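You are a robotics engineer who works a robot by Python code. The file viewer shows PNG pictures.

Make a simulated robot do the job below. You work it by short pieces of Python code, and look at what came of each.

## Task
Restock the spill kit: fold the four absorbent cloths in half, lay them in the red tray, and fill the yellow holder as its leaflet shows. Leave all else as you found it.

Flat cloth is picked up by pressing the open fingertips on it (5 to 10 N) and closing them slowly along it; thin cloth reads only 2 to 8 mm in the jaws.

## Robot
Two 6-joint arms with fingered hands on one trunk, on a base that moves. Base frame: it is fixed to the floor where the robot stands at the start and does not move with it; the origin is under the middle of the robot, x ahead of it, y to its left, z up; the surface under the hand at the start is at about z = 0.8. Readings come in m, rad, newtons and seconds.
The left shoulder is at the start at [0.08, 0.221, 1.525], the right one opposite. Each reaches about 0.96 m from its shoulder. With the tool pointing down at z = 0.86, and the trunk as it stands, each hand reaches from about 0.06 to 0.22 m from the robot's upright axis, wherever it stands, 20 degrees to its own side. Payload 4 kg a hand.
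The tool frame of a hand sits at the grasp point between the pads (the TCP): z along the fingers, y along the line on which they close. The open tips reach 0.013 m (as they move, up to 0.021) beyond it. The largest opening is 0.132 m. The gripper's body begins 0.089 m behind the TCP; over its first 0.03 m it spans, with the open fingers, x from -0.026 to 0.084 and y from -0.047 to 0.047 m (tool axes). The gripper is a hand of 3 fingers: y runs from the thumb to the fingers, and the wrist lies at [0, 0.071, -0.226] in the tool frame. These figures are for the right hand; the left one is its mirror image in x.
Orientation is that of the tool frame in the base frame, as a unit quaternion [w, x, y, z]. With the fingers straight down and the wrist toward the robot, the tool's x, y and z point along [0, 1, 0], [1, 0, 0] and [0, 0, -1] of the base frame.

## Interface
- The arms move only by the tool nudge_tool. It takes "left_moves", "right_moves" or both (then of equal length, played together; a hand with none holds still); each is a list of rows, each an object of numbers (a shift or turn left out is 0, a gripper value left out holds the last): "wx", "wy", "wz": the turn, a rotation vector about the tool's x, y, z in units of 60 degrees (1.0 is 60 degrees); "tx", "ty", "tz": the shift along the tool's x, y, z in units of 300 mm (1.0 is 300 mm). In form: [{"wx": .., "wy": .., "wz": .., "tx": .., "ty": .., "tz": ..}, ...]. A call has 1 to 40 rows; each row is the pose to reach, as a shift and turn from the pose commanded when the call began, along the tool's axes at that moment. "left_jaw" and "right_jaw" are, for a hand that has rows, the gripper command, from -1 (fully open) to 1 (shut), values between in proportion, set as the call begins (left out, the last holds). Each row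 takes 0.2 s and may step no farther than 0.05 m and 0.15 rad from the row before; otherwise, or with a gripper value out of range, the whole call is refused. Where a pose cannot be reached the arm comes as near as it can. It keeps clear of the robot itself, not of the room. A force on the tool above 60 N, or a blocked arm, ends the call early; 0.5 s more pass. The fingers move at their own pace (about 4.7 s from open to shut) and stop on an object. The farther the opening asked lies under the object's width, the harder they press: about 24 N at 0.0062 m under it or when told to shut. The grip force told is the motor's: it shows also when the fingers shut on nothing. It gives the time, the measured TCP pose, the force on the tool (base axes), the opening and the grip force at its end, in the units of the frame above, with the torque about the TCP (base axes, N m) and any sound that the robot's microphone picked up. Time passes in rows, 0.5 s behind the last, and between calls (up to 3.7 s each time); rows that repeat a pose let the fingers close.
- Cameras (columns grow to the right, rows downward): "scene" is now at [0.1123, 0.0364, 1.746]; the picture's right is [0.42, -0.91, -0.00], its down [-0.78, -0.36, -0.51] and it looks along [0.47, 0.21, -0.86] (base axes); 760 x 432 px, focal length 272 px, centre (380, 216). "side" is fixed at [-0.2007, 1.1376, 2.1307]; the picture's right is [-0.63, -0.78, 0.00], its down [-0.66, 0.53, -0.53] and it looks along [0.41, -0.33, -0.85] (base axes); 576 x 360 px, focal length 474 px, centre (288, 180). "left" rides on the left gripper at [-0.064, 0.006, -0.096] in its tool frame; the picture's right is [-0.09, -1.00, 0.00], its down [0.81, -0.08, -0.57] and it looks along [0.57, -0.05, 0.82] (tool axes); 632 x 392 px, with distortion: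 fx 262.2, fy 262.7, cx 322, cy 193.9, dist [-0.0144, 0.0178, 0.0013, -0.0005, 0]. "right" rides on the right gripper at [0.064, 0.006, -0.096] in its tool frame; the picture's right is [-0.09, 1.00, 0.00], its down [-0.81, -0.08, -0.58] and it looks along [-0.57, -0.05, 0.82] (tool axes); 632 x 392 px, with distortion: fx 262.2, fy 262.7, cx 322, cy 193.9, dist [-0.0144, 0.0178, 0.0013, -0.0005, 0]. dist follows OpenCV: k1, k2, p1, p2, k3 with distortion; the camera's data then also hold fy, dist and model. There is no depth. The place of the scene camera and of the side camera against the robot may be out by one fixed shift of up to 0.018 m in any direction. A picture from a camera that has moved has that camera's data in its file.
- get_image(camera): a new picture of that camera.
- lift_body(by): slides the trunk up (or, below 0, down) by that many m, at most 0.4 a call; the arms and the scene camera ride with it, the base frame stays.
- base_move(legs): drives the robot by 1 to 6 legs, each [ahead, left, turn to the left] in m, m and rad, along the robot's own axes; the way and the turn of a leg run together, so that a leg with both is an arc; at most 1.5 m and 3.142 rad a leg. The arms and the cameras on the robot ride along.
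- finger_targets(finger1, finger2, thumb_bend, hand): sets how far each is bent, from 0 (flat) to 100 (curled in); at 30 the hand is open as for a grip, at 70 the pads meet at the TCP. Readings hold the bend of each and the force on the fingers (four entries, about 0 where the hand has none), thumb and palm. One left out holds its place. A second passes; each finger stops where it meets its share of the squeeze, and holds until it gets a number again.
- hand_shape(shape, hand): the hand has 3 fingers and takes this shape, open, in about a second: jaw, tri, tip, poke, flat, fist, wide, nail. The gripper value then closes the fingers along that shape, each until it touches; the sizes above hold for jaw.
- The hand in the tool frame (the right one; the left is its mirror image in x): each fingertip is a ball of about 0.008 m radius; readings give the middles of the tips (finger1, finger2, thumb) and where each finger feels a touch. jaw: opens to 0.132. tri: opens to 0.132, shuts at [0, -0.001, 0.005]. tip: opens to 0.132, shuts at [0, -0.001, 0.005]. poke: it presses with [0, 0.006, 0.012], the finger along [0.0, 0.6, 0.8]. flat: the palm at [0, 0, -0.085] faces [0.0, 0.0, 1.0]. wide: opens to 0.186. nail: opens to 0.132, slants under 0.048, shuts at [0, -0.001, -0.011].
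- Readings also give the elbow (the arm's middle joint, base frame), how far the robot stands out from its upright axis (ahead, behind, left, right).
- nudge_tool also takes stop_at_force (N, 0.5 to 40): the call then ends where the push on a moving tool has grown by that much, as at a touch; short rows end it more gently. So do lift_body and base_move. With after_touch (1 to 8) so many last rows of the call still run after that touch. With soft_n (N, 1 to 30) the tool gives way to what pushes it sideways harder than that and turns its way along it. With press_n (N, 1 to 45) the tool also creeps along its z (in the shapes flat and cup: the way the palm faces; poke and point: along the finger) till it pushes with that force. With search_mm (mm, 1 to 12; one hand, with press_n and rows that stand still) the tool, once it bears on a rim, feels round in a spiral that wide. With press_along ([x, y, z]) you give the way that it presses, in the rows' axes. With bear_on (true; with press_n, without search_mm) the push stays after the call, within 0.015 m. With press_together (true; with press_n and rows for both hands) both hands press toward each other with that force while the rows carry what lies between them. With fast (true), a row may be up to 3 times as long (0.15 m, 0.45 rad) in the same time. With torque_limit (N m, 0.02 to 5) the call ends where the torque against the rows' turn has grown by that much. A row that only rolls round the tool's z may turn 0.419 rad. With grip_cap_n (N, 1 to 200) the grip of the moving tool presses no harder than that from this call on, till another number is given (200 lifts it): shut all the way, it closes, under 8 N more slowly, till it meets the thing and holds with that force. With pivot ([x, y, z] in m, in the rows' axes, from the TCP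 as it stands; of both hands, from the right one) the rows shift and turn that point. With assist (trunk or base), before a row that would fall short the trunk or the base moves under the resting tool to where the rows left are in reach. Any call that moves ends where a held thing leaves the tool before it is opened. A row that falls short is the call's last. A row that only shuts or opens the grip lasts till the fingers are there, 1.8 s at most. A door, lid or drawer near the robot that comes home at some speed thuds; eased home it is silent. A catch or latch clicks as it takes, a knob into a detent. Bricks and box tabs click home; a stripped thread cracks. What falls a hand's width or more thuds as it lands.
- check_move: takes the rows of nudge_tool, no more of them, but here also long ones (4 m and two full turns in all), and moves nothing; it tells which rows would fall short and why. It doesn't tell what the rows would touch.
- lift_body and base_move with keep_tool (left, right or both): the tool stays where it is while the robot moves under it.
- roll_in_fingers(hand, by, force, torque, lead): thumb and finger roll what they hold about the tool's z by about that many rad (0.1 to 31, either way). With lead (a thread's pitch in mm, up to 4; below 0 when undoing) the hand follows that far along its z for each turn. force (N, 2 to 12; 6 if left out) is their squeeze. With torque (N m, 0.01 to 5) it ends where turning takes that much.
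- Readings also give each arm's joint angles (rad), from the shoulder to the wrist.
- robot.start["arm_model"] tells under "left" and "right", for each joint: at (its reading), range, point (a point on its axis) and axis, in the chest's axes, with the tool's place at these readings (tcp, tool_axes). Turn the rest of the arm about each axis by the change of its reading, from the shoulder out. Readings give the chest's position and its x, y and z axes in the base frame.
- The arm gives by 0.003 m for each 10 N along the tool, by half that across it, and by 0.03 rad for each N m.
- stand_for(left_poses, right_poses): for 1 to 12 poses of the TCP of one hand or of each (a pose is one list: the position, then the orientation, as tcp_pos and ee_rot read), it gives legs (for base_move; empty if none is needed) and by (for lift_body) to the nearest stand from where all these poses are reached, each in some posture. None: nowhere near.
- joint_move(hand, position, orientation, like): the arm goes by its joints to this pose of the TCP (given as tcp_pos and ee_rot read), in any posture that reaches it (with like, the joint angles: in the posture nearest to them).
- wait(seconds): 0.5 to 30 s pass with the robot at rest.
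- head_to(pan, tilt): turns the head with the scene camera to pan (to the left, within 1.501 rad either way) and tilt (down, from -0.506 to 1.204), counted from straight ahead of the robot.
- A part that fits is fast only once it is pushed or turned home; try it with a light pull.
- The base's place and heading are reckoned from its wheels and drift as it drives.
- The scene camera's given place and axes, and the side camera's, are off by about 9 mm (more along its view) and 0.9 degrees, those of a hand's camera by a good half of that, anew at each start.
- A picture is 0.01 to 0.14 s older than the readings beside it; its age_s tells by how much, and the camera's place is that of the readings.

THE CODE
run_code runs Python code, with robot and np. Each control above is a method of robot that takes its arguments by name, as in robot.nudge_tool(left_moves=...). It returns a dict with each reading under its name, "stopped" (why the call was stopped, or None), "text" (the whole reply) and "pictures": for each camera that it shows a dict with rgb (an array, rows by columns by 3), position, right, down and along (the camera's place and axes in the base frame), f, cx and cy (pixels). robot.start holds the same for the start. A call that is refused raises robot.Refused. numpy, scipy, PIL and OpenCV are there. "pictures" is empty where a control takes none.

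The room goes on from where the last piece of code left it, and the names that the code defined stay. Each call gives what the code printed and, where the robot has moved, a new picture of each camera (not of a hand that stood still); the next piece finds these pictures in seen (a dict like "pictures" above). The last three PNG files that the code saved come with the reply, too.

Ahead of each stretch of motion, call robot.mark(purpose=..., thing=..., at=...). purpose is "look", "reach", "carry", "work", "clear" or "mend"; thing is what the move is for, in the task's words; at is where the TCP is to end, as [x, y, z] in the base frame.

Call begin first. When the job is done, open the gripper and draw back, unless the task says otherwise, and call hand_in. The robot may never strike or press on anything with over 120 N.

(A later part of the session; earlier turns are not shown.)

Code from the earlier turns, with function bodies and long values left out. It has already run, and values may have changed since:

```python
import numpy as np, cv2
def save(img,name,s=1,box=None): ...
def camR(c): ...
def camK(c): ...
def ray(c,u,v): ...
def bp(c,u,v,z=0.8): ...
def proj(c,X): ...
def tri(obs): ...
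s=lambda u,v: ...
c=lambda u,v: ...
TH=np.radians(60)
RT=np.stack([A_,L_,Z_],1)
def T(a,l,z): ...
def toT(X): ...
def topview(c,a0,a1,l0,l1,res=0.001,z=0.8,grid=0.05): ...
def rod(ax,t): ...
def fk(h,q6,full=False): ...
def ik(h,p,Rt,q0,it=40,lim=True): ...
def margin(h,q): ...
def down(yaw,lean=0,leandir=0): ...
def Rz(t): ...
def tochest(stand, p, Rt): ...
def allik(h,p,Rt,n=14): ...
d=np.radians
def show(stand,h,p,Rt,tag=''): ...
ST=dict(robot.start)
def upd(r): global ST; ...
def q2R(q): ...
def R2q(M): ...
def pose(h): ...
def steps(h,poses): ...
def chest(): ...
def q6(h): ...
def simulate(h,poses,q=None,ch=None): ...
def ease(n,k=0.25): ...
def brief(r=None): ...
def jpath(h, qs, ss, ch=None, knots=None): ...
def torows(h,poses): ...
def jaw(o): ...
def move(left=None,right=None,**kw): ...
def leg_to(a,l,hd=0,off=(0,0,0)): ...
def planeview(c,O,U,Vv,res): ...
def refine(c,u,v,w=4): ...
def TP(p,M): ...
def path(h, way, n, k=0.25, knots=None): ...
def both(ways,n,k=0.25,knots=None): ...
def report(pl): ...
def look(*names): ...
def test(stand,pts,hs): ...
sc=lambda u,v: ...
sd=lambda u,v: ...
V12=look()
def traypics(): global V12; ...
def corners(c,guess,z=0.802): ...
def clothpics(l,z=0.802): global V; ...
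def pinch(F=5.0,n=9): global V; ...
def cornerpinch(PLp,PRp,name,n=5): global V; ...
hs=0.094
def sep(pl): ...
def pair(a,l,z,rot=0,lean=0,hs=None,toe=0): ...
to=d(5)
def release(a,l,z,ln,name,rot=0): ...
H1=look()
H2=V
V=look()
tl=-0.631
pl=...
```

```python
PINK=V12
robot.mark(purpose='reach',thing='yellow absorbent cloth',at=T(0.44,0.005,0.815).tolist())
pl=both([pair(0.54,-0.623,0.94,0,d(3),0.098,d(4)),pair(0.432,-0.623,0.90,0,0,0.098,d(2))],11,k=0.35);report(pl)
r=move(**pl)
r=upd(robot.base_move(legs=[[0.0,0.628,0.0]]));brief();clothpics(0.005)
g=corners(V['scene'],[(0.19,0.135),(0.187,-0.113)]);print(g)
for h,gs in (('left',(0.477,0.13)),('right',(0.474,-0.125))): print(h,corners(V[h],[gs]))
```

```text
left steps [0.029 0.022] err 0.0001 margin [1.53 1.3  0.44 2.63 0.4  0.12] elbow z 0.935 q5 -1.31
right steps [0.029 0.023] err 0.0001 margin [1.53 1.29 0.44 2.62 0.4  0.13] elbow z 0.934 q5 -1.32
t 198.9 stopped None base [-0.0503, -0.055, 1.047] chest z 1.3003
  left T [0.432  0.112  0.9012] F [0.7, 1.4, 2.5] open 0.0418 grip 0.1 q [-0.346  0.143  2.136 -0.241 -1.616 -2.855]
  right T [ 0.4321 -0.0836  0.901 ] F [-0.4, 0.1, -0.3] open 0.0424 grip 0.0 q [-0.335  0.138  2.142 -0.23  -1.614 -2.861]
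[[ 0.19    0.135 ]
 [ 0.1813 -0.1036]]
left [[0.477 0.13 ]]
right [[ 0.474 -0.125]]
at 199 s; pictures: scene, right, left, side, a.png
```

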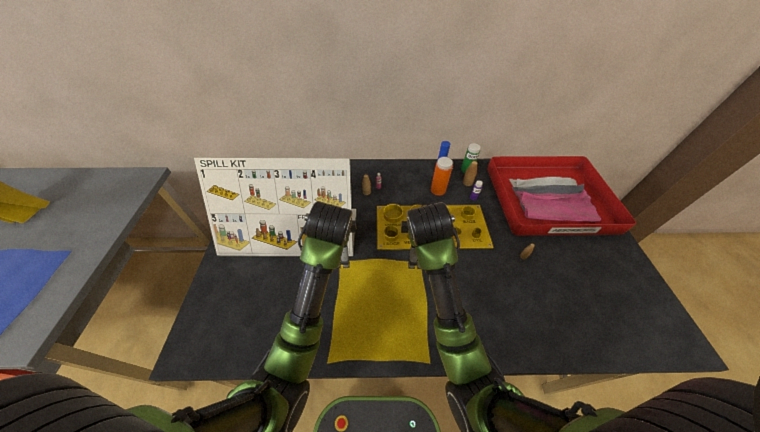

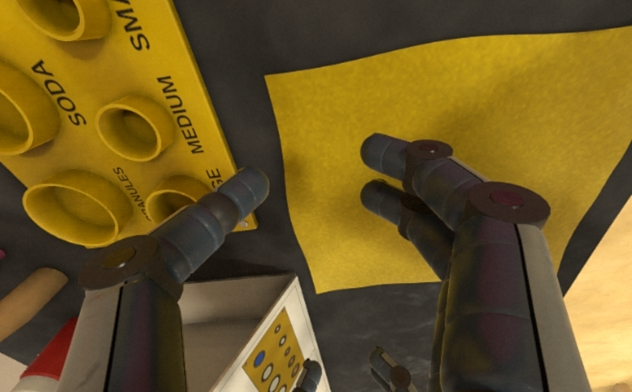

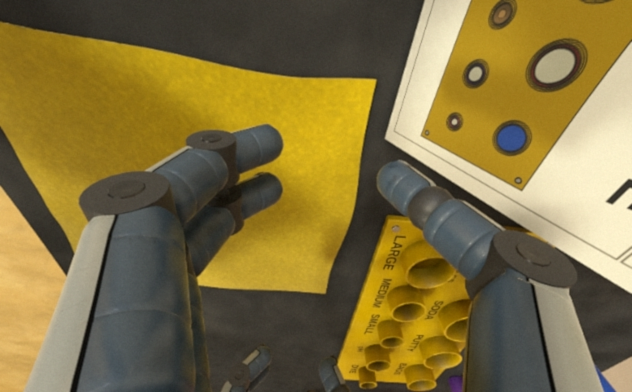

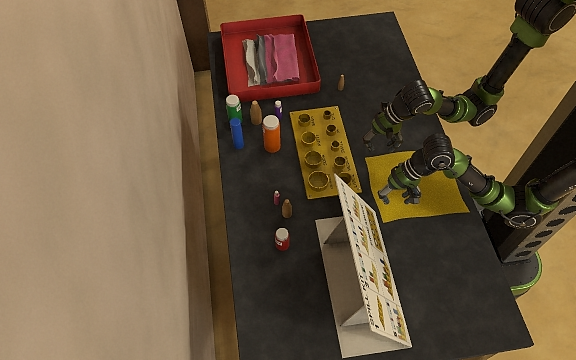

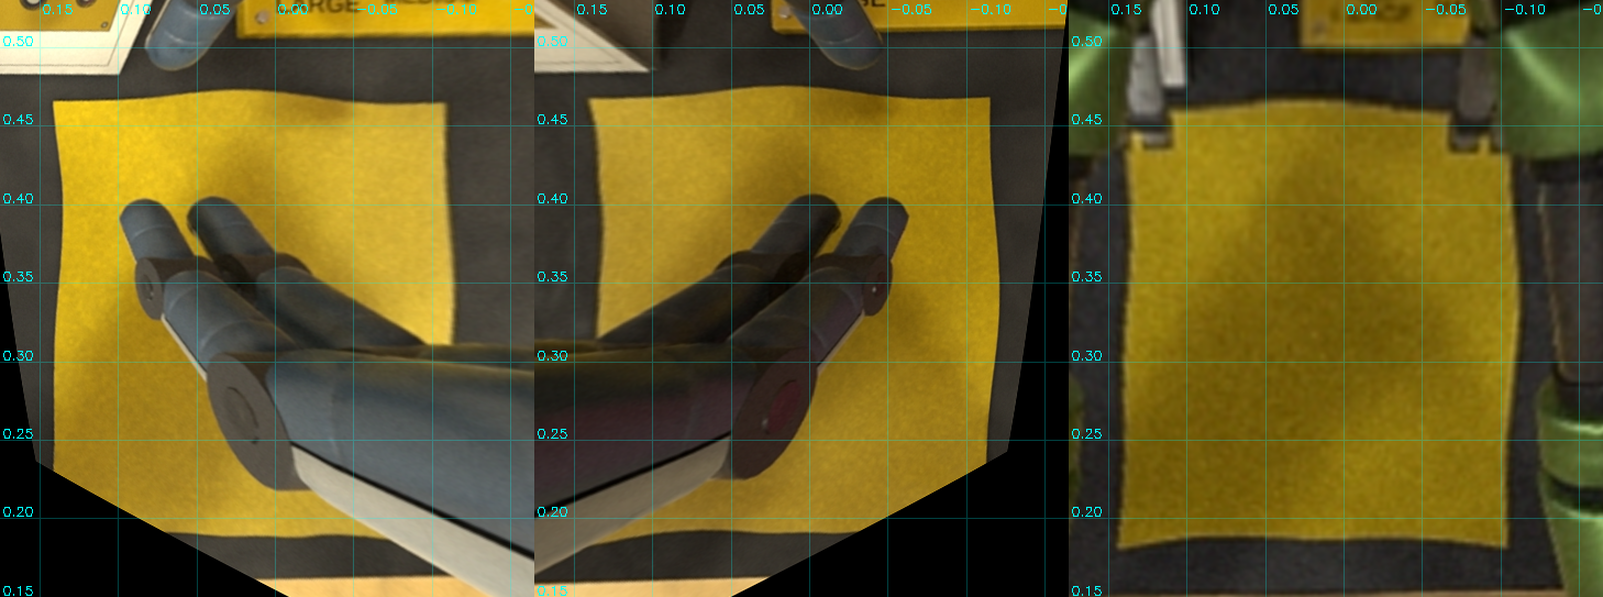

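```python
H4=V
for h,gs in (('left',(0.466,0.142)),('right',(0.468,-0.115))): print(h,corners(V[h],[gs]))
cornerpinch(TP([0.4315,0.111,0.8163],down(np.pi+d(2))),TP([0.4325,-0.085,0.8165],down(np.pi-d(2))),'yellow absorbent cloth',10)
```

```text
left [[0.4659 0.1414]]
right [[ 0.4684 -0.1147]]
left steps [0.012 0.001] err 0.0001 margin [1.53 1.19 0.45 2.62 0.41 0.15] elbow z 0.928 q5 -1.36
right steps [0.012 0.001] err 0.0001 margin [1.53 1.19 0.45 2.62 0.41 0.14] elbow z 0.927 q5 -1.36
t 201.4 stopped None base [-0.0504, -0.055, 1.047] chest z 1.3003
  left T [0.4314 0.1122 0.8163] F [0.4, 1.3, 2.2] open 0.0418 grip 0.0 q [-0.347  0.037  1.99  -0.248 -1.372 -2.791]
  right T [ 0.4325 -0.0837  0.8165] F [0.0, -0.5, -0.1] open 0.0424 grip 0.0 q [-0.332  0.033  1.993 -0.234 -1.368 -2.805]
t 203.0 stopped None base [-0.0504, -0.055, 1.047] chest z 1.3004
  left T [0.4314 0.1121 0.8148] F [0.5, 0.7, 8.5] open 0.0432 grip 0.0 q [-0.347  0.038  1.981 -0.246 -1.367 -2.791]
  right T [ 0.4321 -0.0836  0.8155] F [0.6, -0.9, 8.9] open 0.0412 grip 0.1 q [-0.332  0.033  1.988 -0.234 -1.363 -2.803]
t 208.3 stopped None base [-0.0504, -0.055, 1.047] chest z 1.3003
  left T [0.4317 0.1115 0.8145] F [2.5, 0.1, 7.4] open 0.007 grip 12.2 q [-0.347  0.035  1.983 -0.244 -1.361 -2.789]
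  right T [ 0.4321 -0.0838  0.8134] F [-2.5, -0.8, 7.3] open 0.011 grip 12.2 q [-0.335  0.031  1.984 -0.241 -1.358 -2.803]
[[-0.012, 0.0115, 0.0035], [0.012, 0.0038, 0.004], [0.0, -0.0071, 0.0019]] [[0.0124, 0.0075, 0.0032], [-0.0116, 0.0089, 0.0032], [0.0003, -0.0082, 0.0]]
at 208 s; pictures: scene, right, left, side, b.png
```

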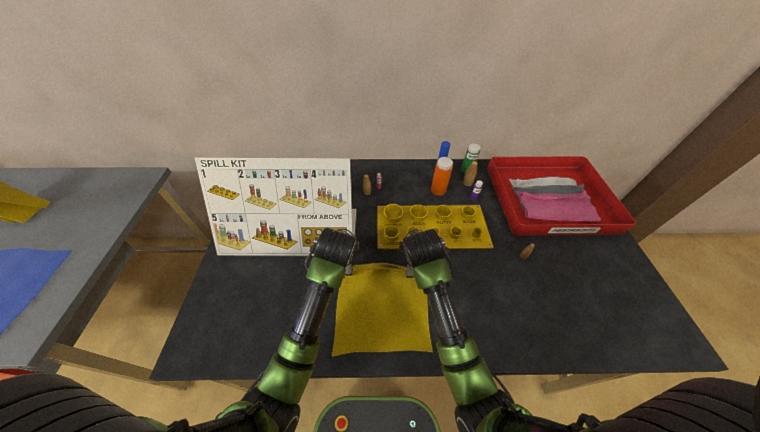

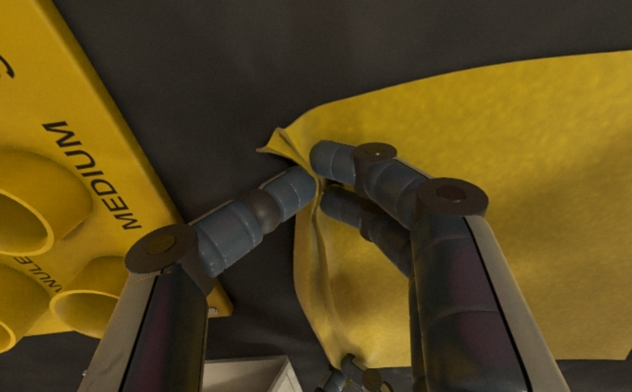

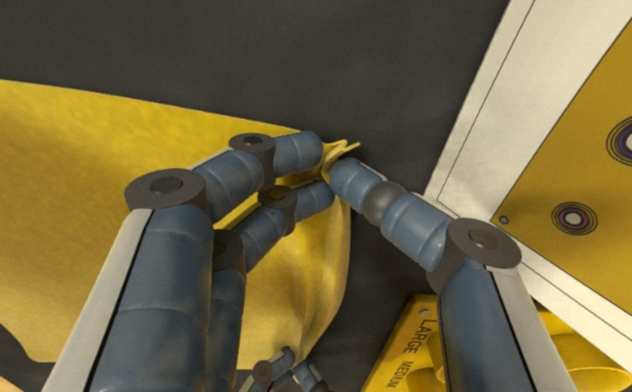

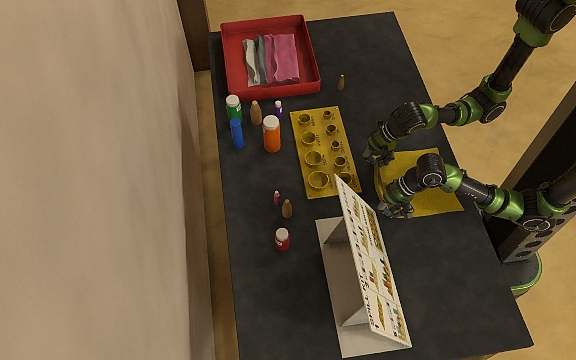

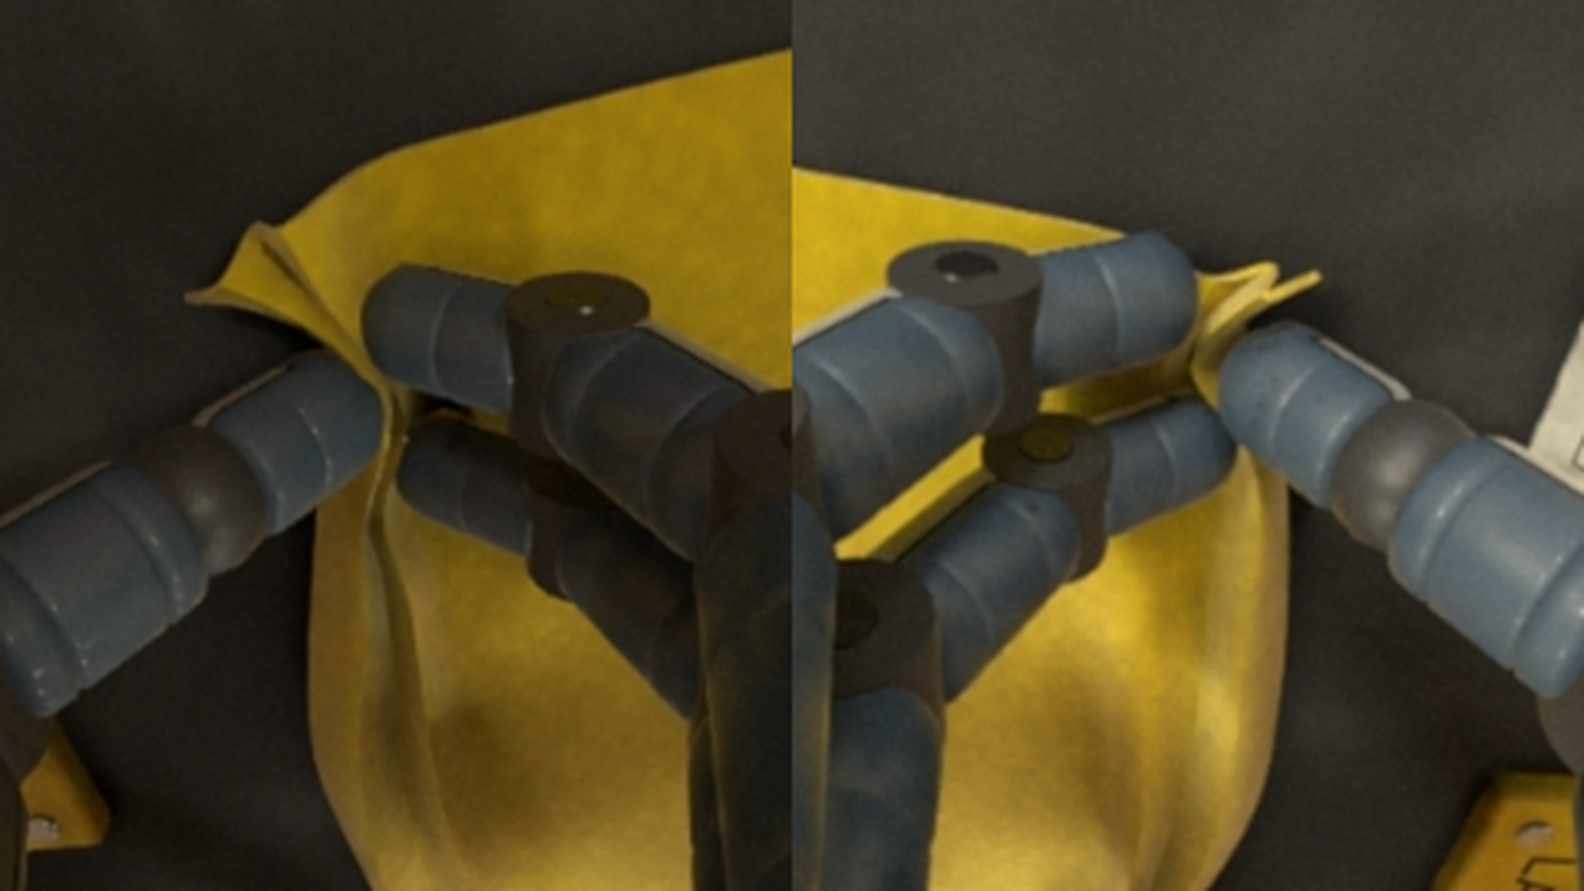

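```python
robot.mark(purpose='carry',thing='yellow absorbent cloth to the red tray',at=T(0.71,-0.625,1.10).tolist())
pl=both([pair(0.424,0.0135,0.86,0,d(3),0.096,d(3)),pair(0.42,0.0135,0.99,0,d(15),0.095,to),pair(0.485,0.0135,1.148,0,d(29),0.094,d(6))],22,k=0.35);report(pl)
r=move(**pl);brief();print(r['left_fingertips'],r['right_fingertips'])
```

```text
left steps [0.022 0.038] err 0.0001 margin [1.42 1.19 0.13 2.41 0.3  0.04] elbow z 0.928 q5 -1.36
right steps [0.022 0.038] err 0.0001 margin [1.43 1.19 0.12 2.41 0.29 0.03] elbow z 0.927 q5 -1.36
t 213.2 stopped None base [-0.0504, -0.055, 1.047] chest z 1.3003
  left T [0.4853 0.1064 1.1452] F [1.1, 1.9, 3.6] open 0.0018 grip 12.0 q [-0.428  0.497  2.389 -0.468 -1.714 -2.974]
  right T [ 0.4858 -0.0815  1.1447] F [1.2, -2.1, -0.5] open 0.0048 grip 11.8 q [-0.405  0.487  2.403 -0.45  -1.709 -2.972]
[[-0.0124, 0.0087, 0.002], [0.0124, 0.0054, 0.0055], [0.0004, -0.0047, 0.0019]] [[0.012, 0.0059, 0.0036], [-0.0121, 0.0058, 0.003], [-0.0003, -0.0076, 0.0023]]
at 213 s; pictures: scene, right, left, side
```

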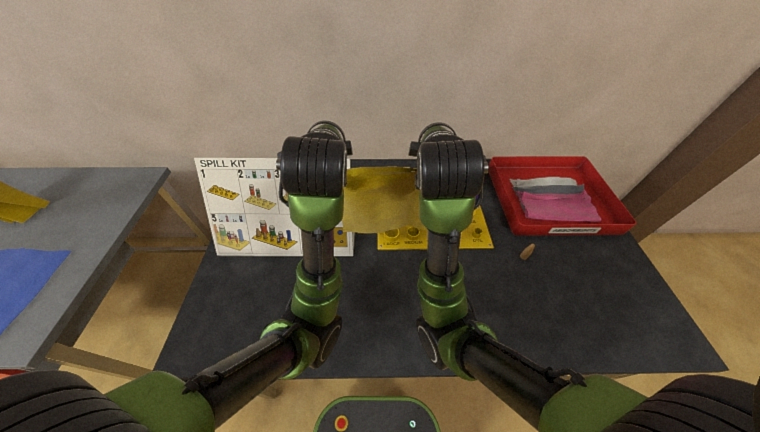

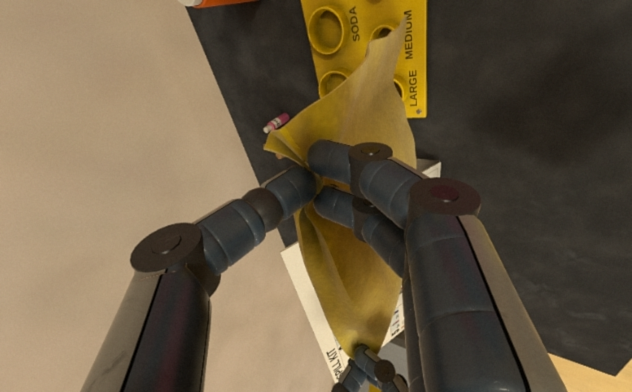

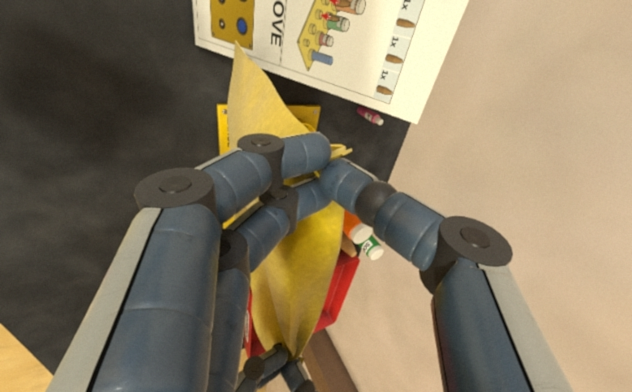

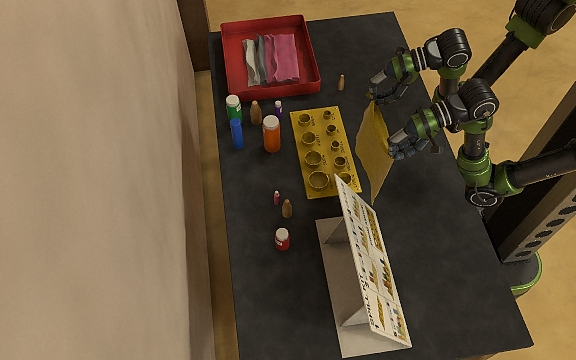

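```python
H5={k:v for k,v in seen.items()}
r=upd(robot.base_move(legs=[[0.0,-0.632,0.0]]));brief();print(r['left_fingertips'],r['right_fingertips'])
if r['stopped'] is None:
    tl=-0.628
    pl=both([pair(0.61,tl+0.003,1.148,0,d(28),hs,d(6)),pair(0.685,tl,1.135,d(-2),d(26),hs,to),pair(0.703,tl,1.11,d(-3),d(25),hs,to)],15,k=0.35);report(pl)
    r=move(**pl);brief();print(r['left_fingertips'],r['right_fingertips']);traypics()
```

```text
t 218.8 stopped None base [0.5067, -0.3792, 1.053] chest z 1.3003
  left T [ 0.4829 -0.5347  1.1449] F [1.6, 2.6, 3.6] open 0.0 grip 12.4 q [-0.428  0.496  2.389 -0.468 -1.712 -2.974]
  right T [ 0.4848 -0.7225  1.145 ] F [0.9, -1.5, 0.2] open 0.0048 grip 11.9 q [-0.405  0.487  2.403 -0.45  -1.707 -2.972]
[[-0.0124, 0.0087, 0.002], [0.0111, 0.005, 0.0071], [0.0005, -0.0033, 0.002]] [[0.012, 0.0059, 0.0036], [-0.0121, 0.0058, 0.003], [-0.0003, -0.0076, 0.0023]]
left steps [0.023 0.021] err 0.0 margin [1.46 1.36 0.2  2.41 0.31 0.03] elbow z 0.991 q5 -1.25
right steps [0.023 0.013] err 0.0001 margin [1.47 1.38 0.19 2.42 0.32 0.04] elbow z 0.989 q5 -1.3
t 222.4 stopped None base [0.5069, -0.3793, 1.053] chest z 1.3003
  left T [ 0.7085 -0.5361  1.1105] F [0.9, 2.3, 5.0] open 0.0 grip 12.2 q [-0.236  0.789  1.6   -0.227 -1.265 -2.929]
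  right T [ 0.6985 -0.7236  1.1096] F [-0.2, -1.5, 0.0] open 0.0048 grip 12.4 q [-0.253  0.773  1.632 -0.353 -1.312 -2.84 ]
[[-0.0124, 0.0087, 0.002], [0.0111, 0.005, 0.0071], [0.0005, -0.0033, 0.002]] [[0.012, 0.0059, 0.0036], [-0.0121, 0.0058, 0.003], [-0.0003, -0.0076, 0.0023]]
at 223 s; pictures: scene, right, left, side, a.png, b.png
```

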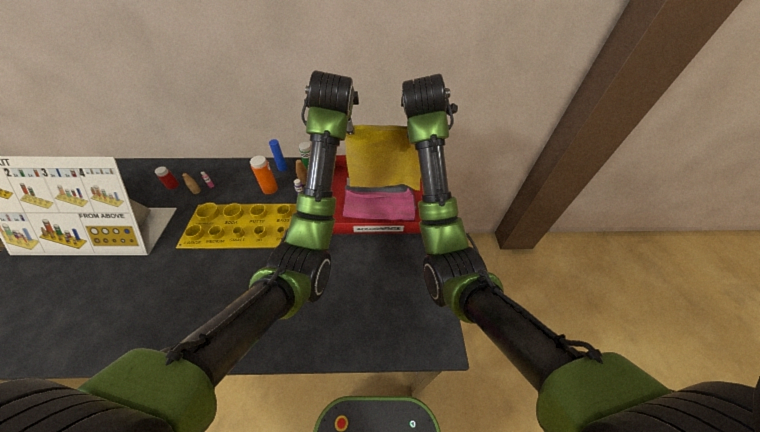

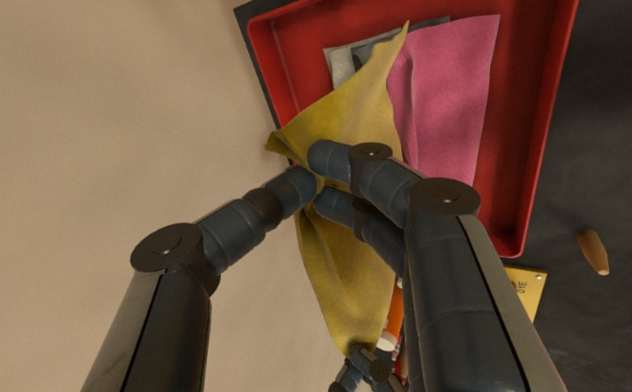

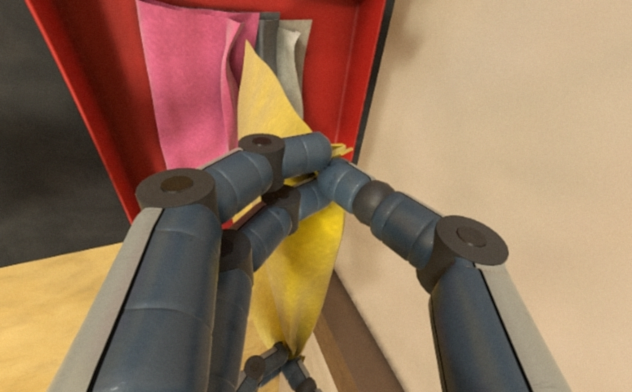

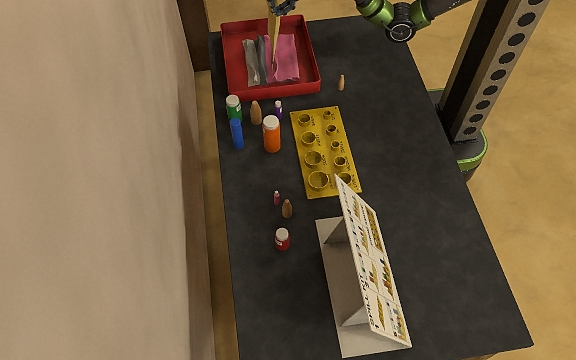

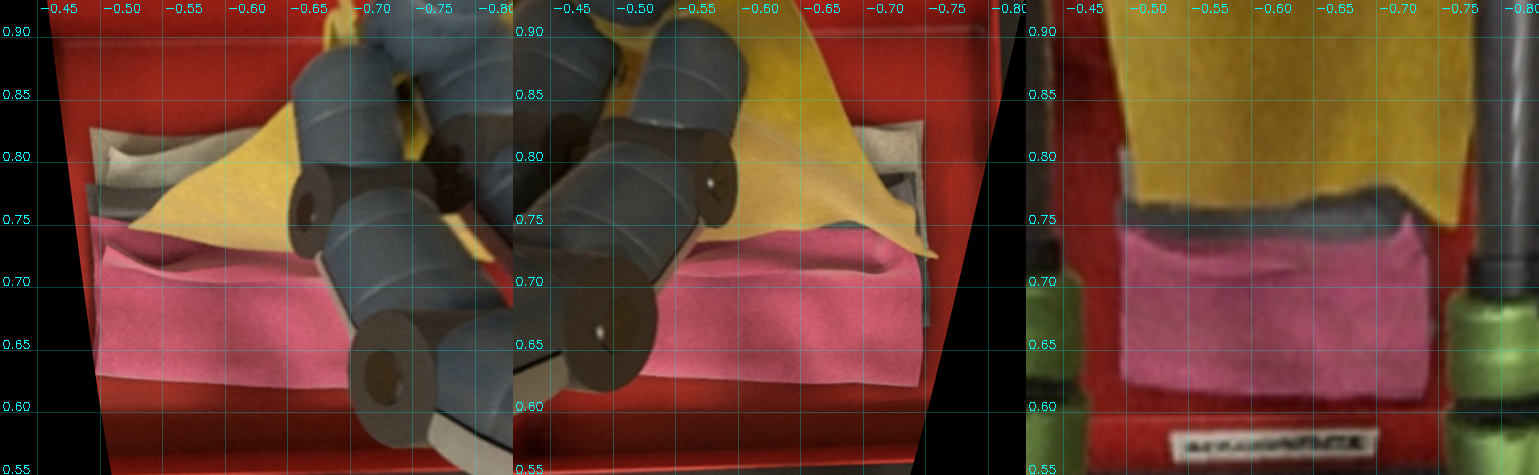

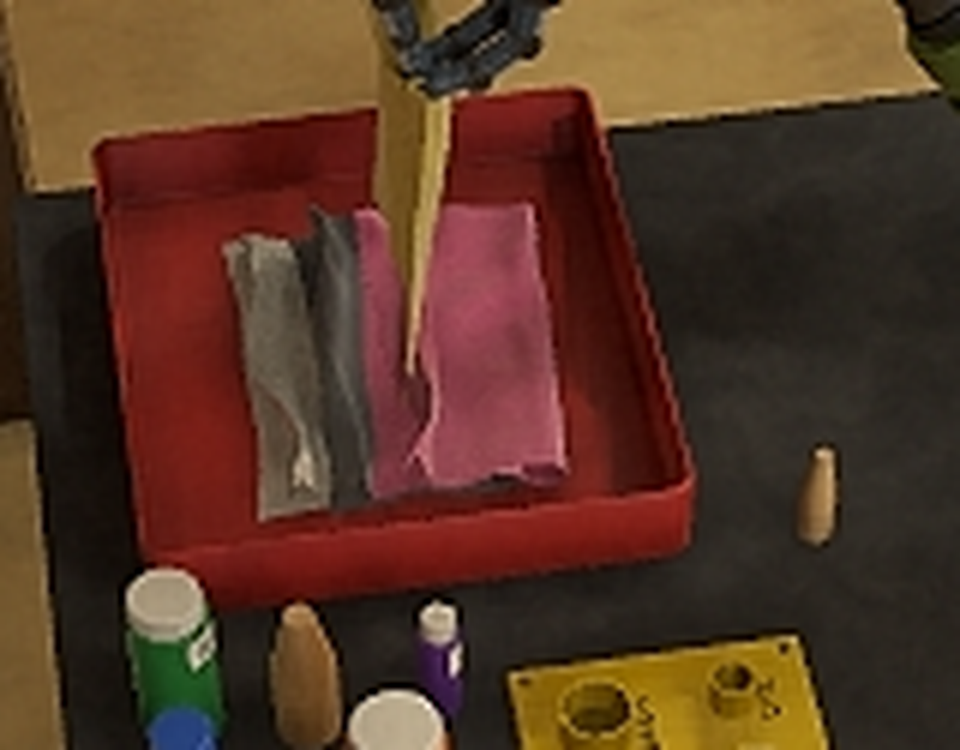

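```python
tl=-0.613
robot.mark(purpose='work',thing='yellow absorbent cloth: lay its first half in the red tray',at=T(0.572,tl,0.908).tolist())
pl=both([pair(0.684,tl,1.105,d(-1.5),d(25),hs,to),pair(0.676,tl,1.088,d(-1),d(25),hs,to),pair(0.661,tl,1.068,d(-1),d(24),hs,to),pair(0.607,tl,1.0,d(-0.5),d(20),hs,to),pair(0.576,tl,0.945,0,d(16),hs,to),pair(0.570,tl,0.908,0,d(13),hs,to)],20,k=0.3);report(pl)
r=move(**pl);brief();traypics()
```

```text
left steps [0.017 0.02 ] err 0.0001 margin [1.61 1.38 0.68 2.59 0.7  0.07] elbow z 0.957 q5 -1.26
right steps [0.017 0.02 ] err 0.0001 margin [1.54 1.39 0.7  2.51 0.68 0.16] elbow z 0.959 q5 -1.27
t 227.7 stopped None base [0.5068, -0.3793, 1.053] chest z 1.3003
  left T [ 0.569  -0.518   0.9084] F [0.7, 1.7, 4.2] open 0.0 grip 12.3 q [-0.26   0.318  1.841 -0.264 -1.272 -2.843]
  right T [ 0.5693 -0.7078  0.9081] F [0.3, -0.9, 0.1] open 0.0048 grip 12.2 q [-0.319  0.33   1.82  -0.33  -1.276 -2.773]
at 228 s; pictures: scene, right, left, side, a.png, b.png
```

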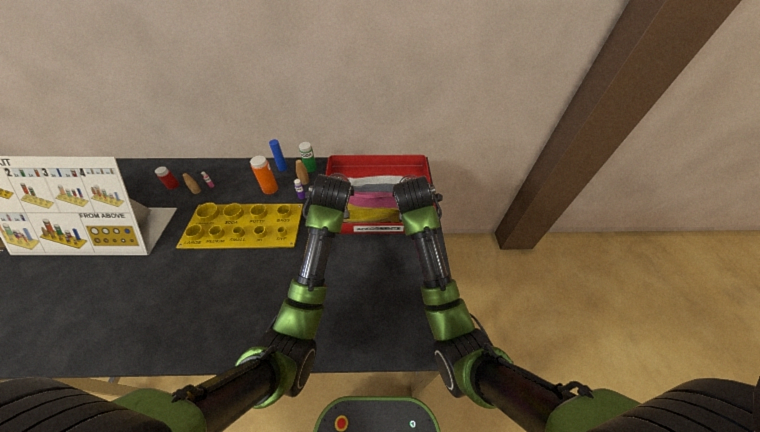

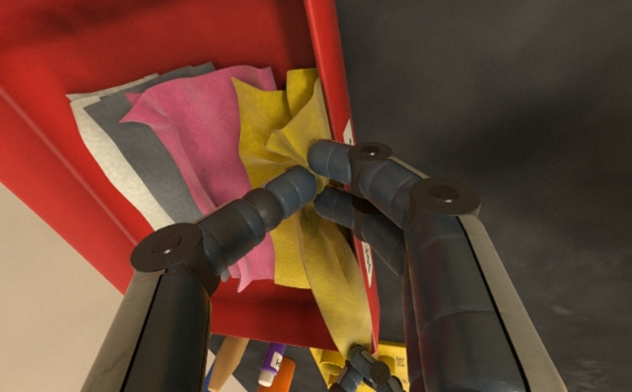

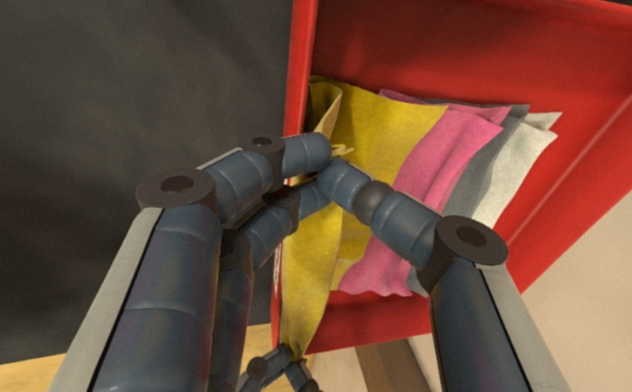

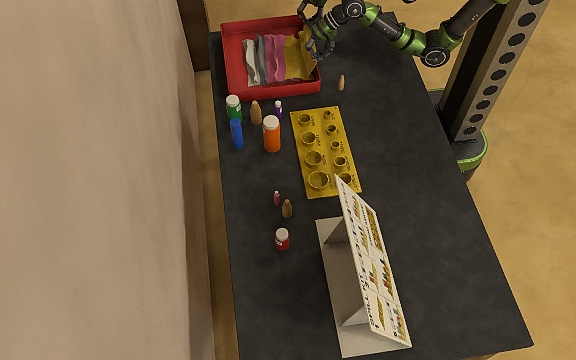

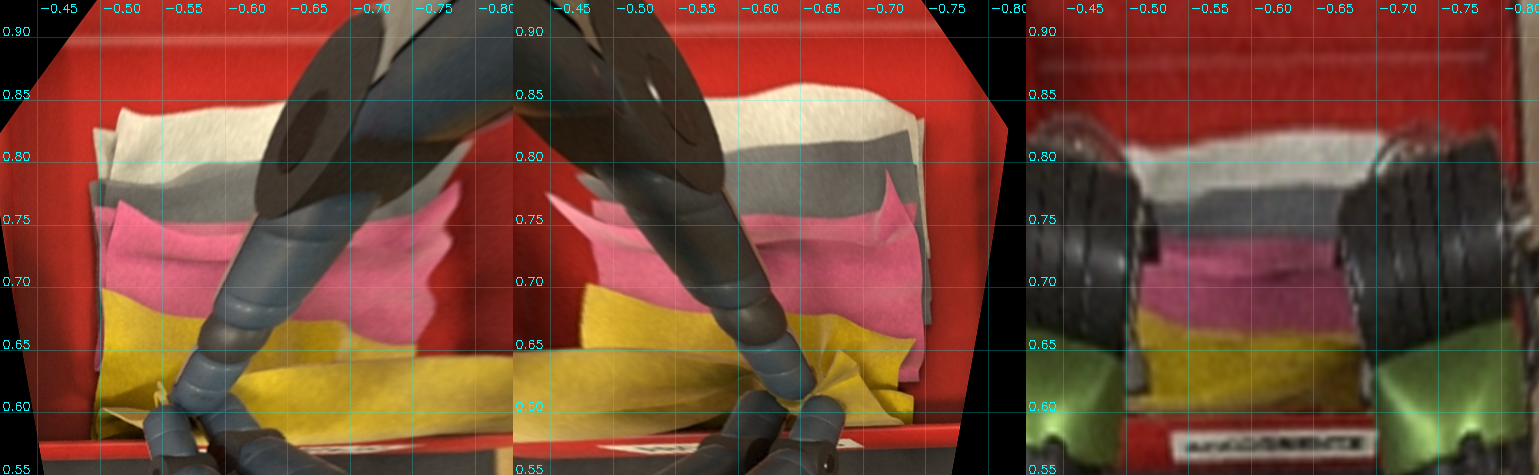

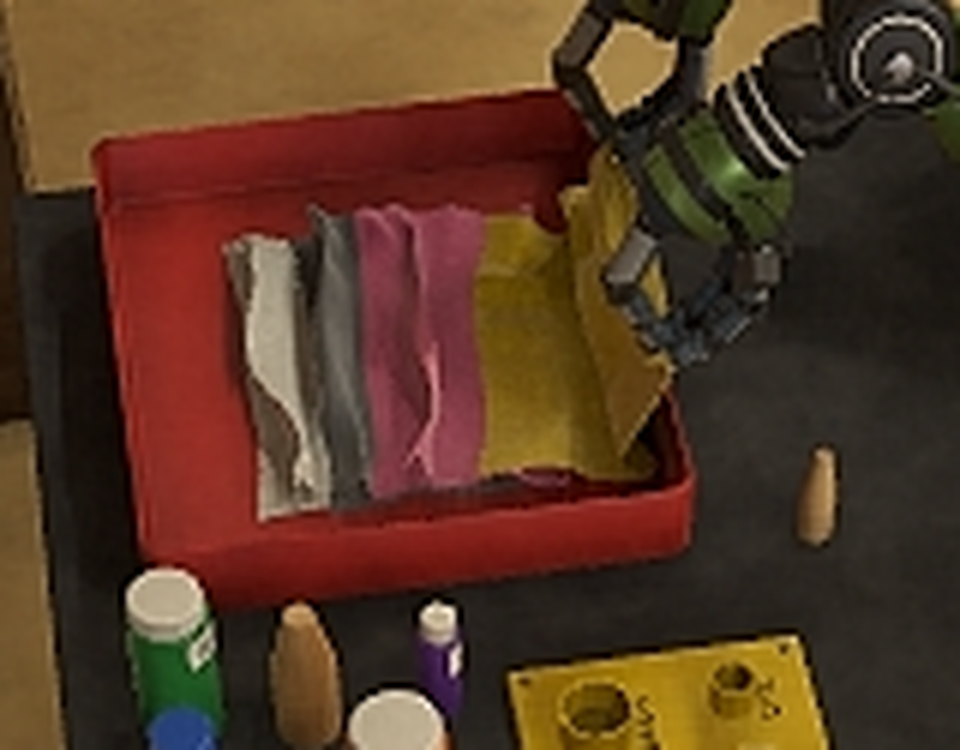

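```python
x,y,th=ST['robot x, y, heading'];b=toT([x,y,0]);print(b,np.degrees(th)-60)
def test2(stand,pts):
    for h in ('left','right'):
        q=np.array([-0.3,0.3,1.5,-0.3,-1,-2.7]);out=[]
        for a,z,ln in pts:
            p,M=pair(a,-0.615,z,0,d(ln),0.094,to)[h]
            q,e=ik(h,*tochest(stand,RT.T@p,RT.T@M),q);pts_=fk(h,q,True)[2]
            out.append((round(float(e),3),q[2].round(2).item(),q[4].round(2).item(),q[5].round(2).item(),round(float(pts_[2][2]+stand[3]),2)))
        print(np.round(stand,3),h,out)
pts=[(0.86,1.075,25),(0.85,1.04,25),(0.715,0.91,18),(0.78,0.89,20),(0.825,0.85,22)]
for da,cz in [(0,1.3),(0,1.2),(0,1.16),(0.02,1.2)]: test2((b[0]+da,b[1],th-TH,cz),pts)
save(V12['scene']['rgb'],'a.png',6,(300,340,520,432))
print('leg foot',toT(bp(H1['scene'],485,391,0)),toT(bp(H2['scene'],485,391,0)))
save(H1['scene']['rgb'],'b.png',6,(420,340,640,432))
```

```text
[-0.0751 -0.6286  0.    ] 0.33245582727568035
[-0.075 -0.629  0.006  1.3  ] left [(0.0, 0.57, -0.7, -2.75, 1.21), (0.0, 0.66, -0.7, -2.74, 1.18), (0.0, 1.29, -0.95, -2.79, 1.02), (0.0, 0.88, -0.69, -2.71, 1.07), (0.019, 0.03, -0.2, -2.1, 1.2)]
[-0.075 -0.629  0.006  1.3  ] right [(0.0, 0.54, -0.7, -2.68, 1.22), (0.0, 0.63, -0.7, -2.68, 1.18), (0.0, 1.27, -0.95, -2.74, 1.02), (0.0, 0.85, -0.7, -2.65, 1.08), (0.025, 0.03, -0.22, -2.0, 1.2)]
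[-0.075 -0.629  0.006  1.2  ] left [(0.0, 0.58, -0.84, -2.81, 1.16), (0.0, 0.72, -0.87, -2.81, 1.12), (0.0, 1.41, -1.17, -2.86, 0.95), (0.0, 1.07, -0.93, -2.81, 0.99), (0.0, 0.67, -0.64, -2.7, 1.03)]
[-0.075 -0.629  0.006  1.2  ] right [(0.0, 0.54, -0.83, -2.76, 1.17), (0.0, 0.69, -0.86, -2.77, 1.12), (0.0, 1.4, -1.17, -2.82, 0.95), (0.0, 1.05, -0.93, -2.76, 0.99), (0.0, 0.64, -0.64, -2.63, 1.04)]
[-0.075 -0.629  0.006  1.16 ] left [(0.0, 0.51, -0.86, -2.82, 1.15), (0.0, 0.7, -0.91, -2.83, 1.1), (0.0, 1.44, -1.24, -2.88, 0.92), (0.0, 1.11, -1.01, -2.84, 0.96), (0.0, 0.76, -0.74, -2.75, 1.0)]
[-0.075 -0.629  0.006  1.16 ] right [(0.0, 0.46, -0.85, -2.76, 1.16), (0.0, 0.67, -0.91, -2.79, 1.11), (0.0, 1.42, -1.25, -2.85, 0.93), (0.0, 1.09, -1.01, -2.8, 0.96), (0.0, 0.74, -0.74, -2.69, 1.0)]
[-0.055 -0.629  0.006  1.2  ] left [(0.0, 0.81, -0.96, -2.84, 1.12), (0.0, 0.91, -0.96, -2.84, 1.09), (0.0, 1.5, -1.21, -2.87, 0.93), (0.0, 1.19, -0.99, -2.82, 0.97), (0.0, 0.86, -0.73, -2.74, 1.0)]
[-0.055 -0.629  0.006  1.2  ] right [(0.0, 0.78, -0.96, -2.8, 1.13), (0.0, 0.89, -0.96, -2.8, 1.09), (0.0, 1.49, -1.21, -2.83, 0.94), (0.0, 1.17, -0.99, -2.78, 0.97), (0.0, 0.84, -0.74, -2.68, 1.0)]
leg foot [ 0.2024 -0.7891  0.    ] [ 0.2027 -0.7891  0.    ]
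at 228 s; pictures: a.png, b.png
```

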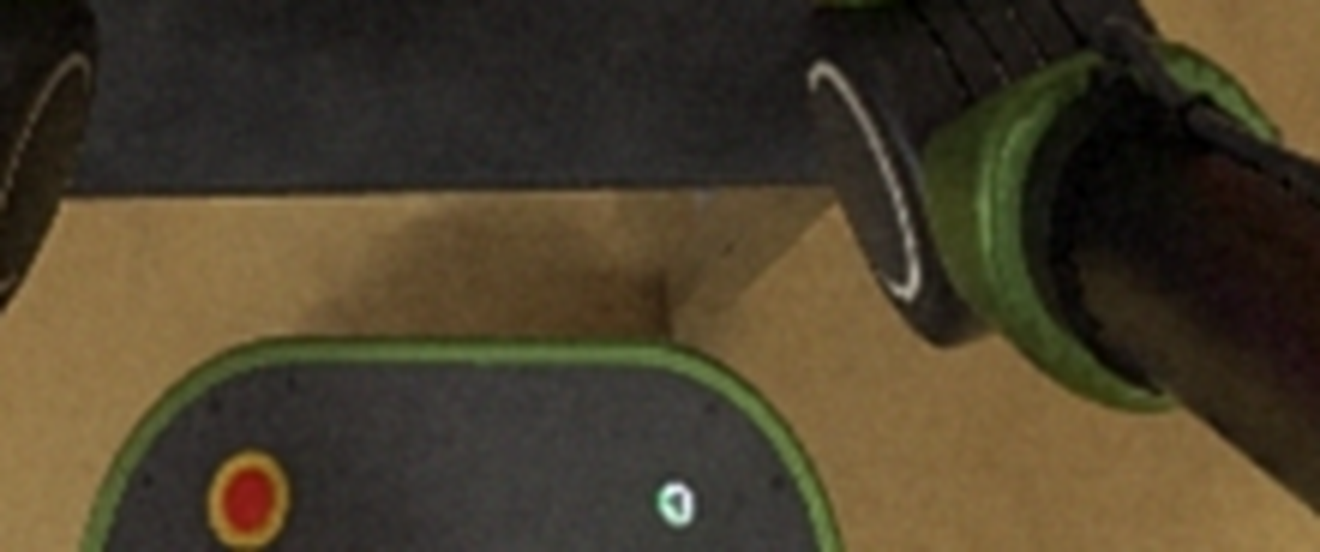

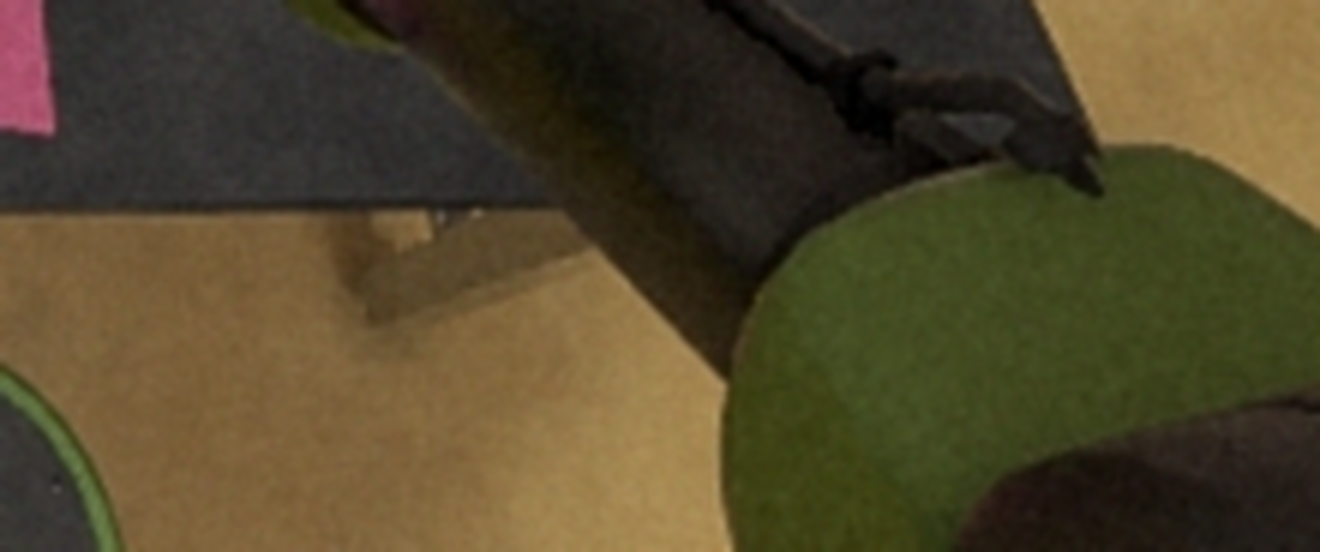

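```python
import inspect
brief()
traypics()
```

```text
t 227.7 stopped None base [0.5068, -0.3793, 1.053] chest z 1.3003
  left T [ 0.569  -0.518   0.9084] F [0.7, 1.7, 4.2] open 0.0 grip 12.3 q [-0.26   0.318  1.841 -0.264 -1.272 -2.843]
  right T [ 0.5693 -0.7078  0.9081] F [0.3, -0.9, 0.1] open 0.0048 grip 12.2 q [-0.319  0.33   1.82  -0.33  -1.276 -2.773]
at 228 s; pictures: a.png, b.png
```

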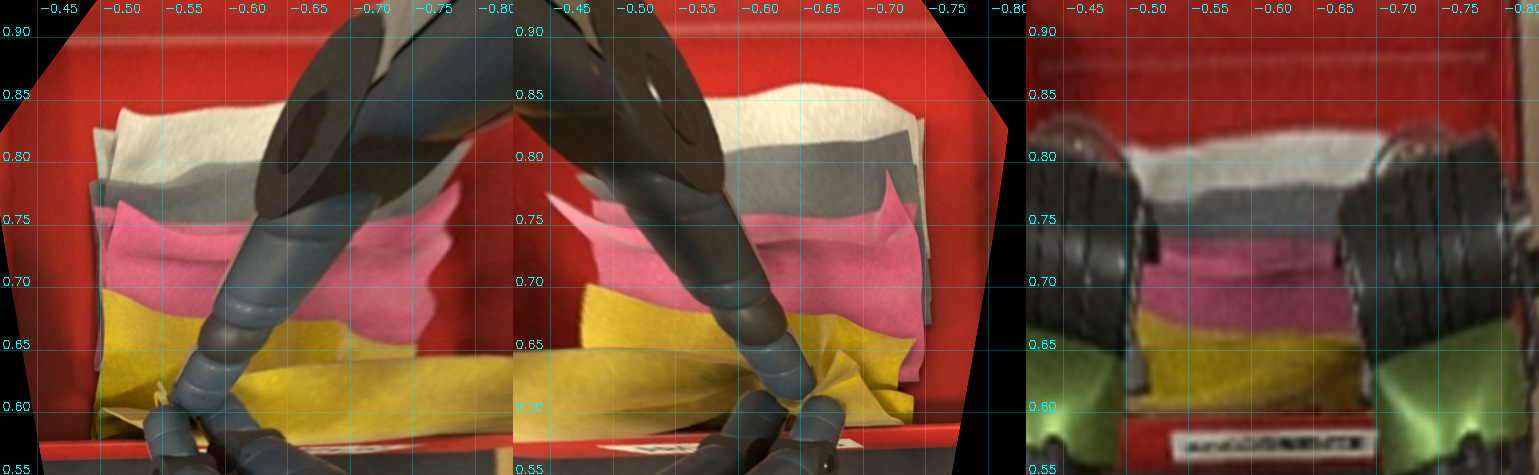

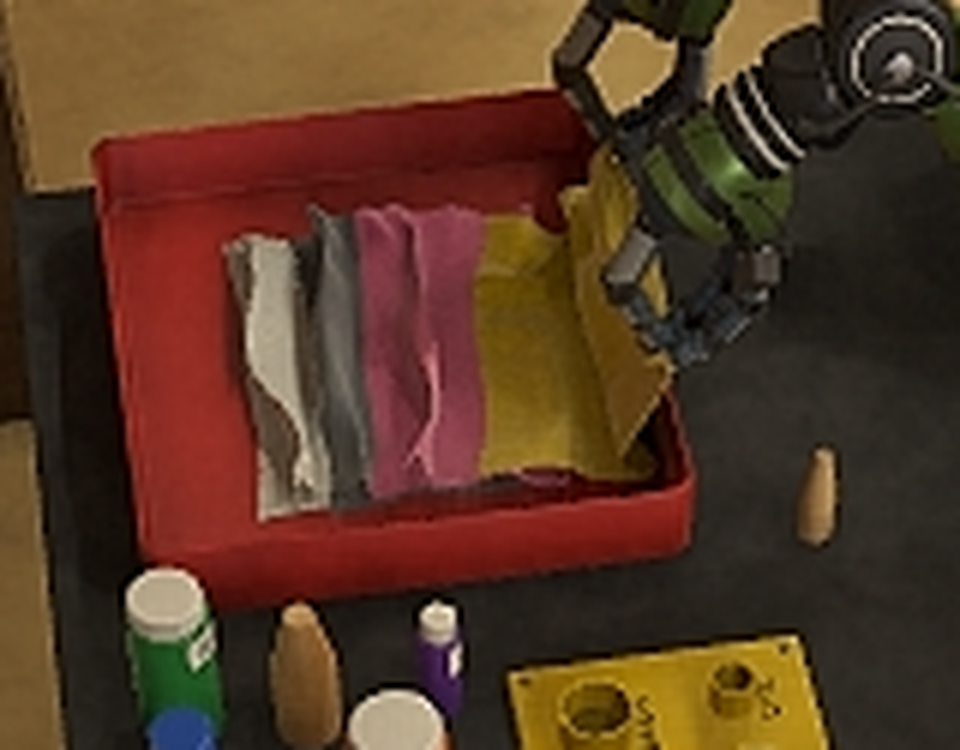

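```python
tl=-0.613
pl=both([pair(0.60,tl,0.99,0,d(17),hs,to),pair(0.66,tl,1.085,0,d(22),hs,to),pair(0.71,tl,1.112,0,d(25),hs,to),pair(0.745,tl,1.095,0,d(25),hs,to)],18,k=0.3)
report(pl)
ok=all(max(x[1] for x in simulate(h,pl[h]))<0.001 for h in pl)
print(ok)
if ok:
    robot.mark(purpose='mend',thing='yellow absorbent cloth',at=T(0.745,tl,1.095).tolist())
    move(**pl);brief()
    Y1=look()
    save(np.hstack([Y1['left']['rgb'],Y1['right']['rgb']]),'a.png',1.3)
    save(Y1['side']['rgb'],'b.png',6,(205,0,365,125))
    save(Y1['scene']['rgb'],'c.png',3,(230,80,530,330))
```

```text
left steps [0.023 0.025] err 0.0001 margin [1.61 1.31 0.71 2.6  0.62 0.09] elbow z 0.958 q5 -1.15
right steps [0.023 0.025] err 0.0001 margin [1.55 1.3  0.74 2.53 0.62 0.13] elbow z 0.96 q5 -1.15
True
t 231.9 stopped None base [0.5068, -0.3793, 1.053] chest z 1.3003
  left T [ 0.7451 -0.5185  1.0953] F [1.1, 2.2, 4.3] open 0.0 grip 12.0 q [-0.208  0.841  1.44  -0.265 -1.168 -2.88 ]
  right T [ 0.7457 -0.7065  1.0948] F [0.0, -1.3, -0.6] open 0.0048 grip 12.5 q [-0.248  0.852  1.415 -0.316 -1.168 -2.838]
at 233 s; pictures: scene, right, left, side, a.png, b.png, c.png
```

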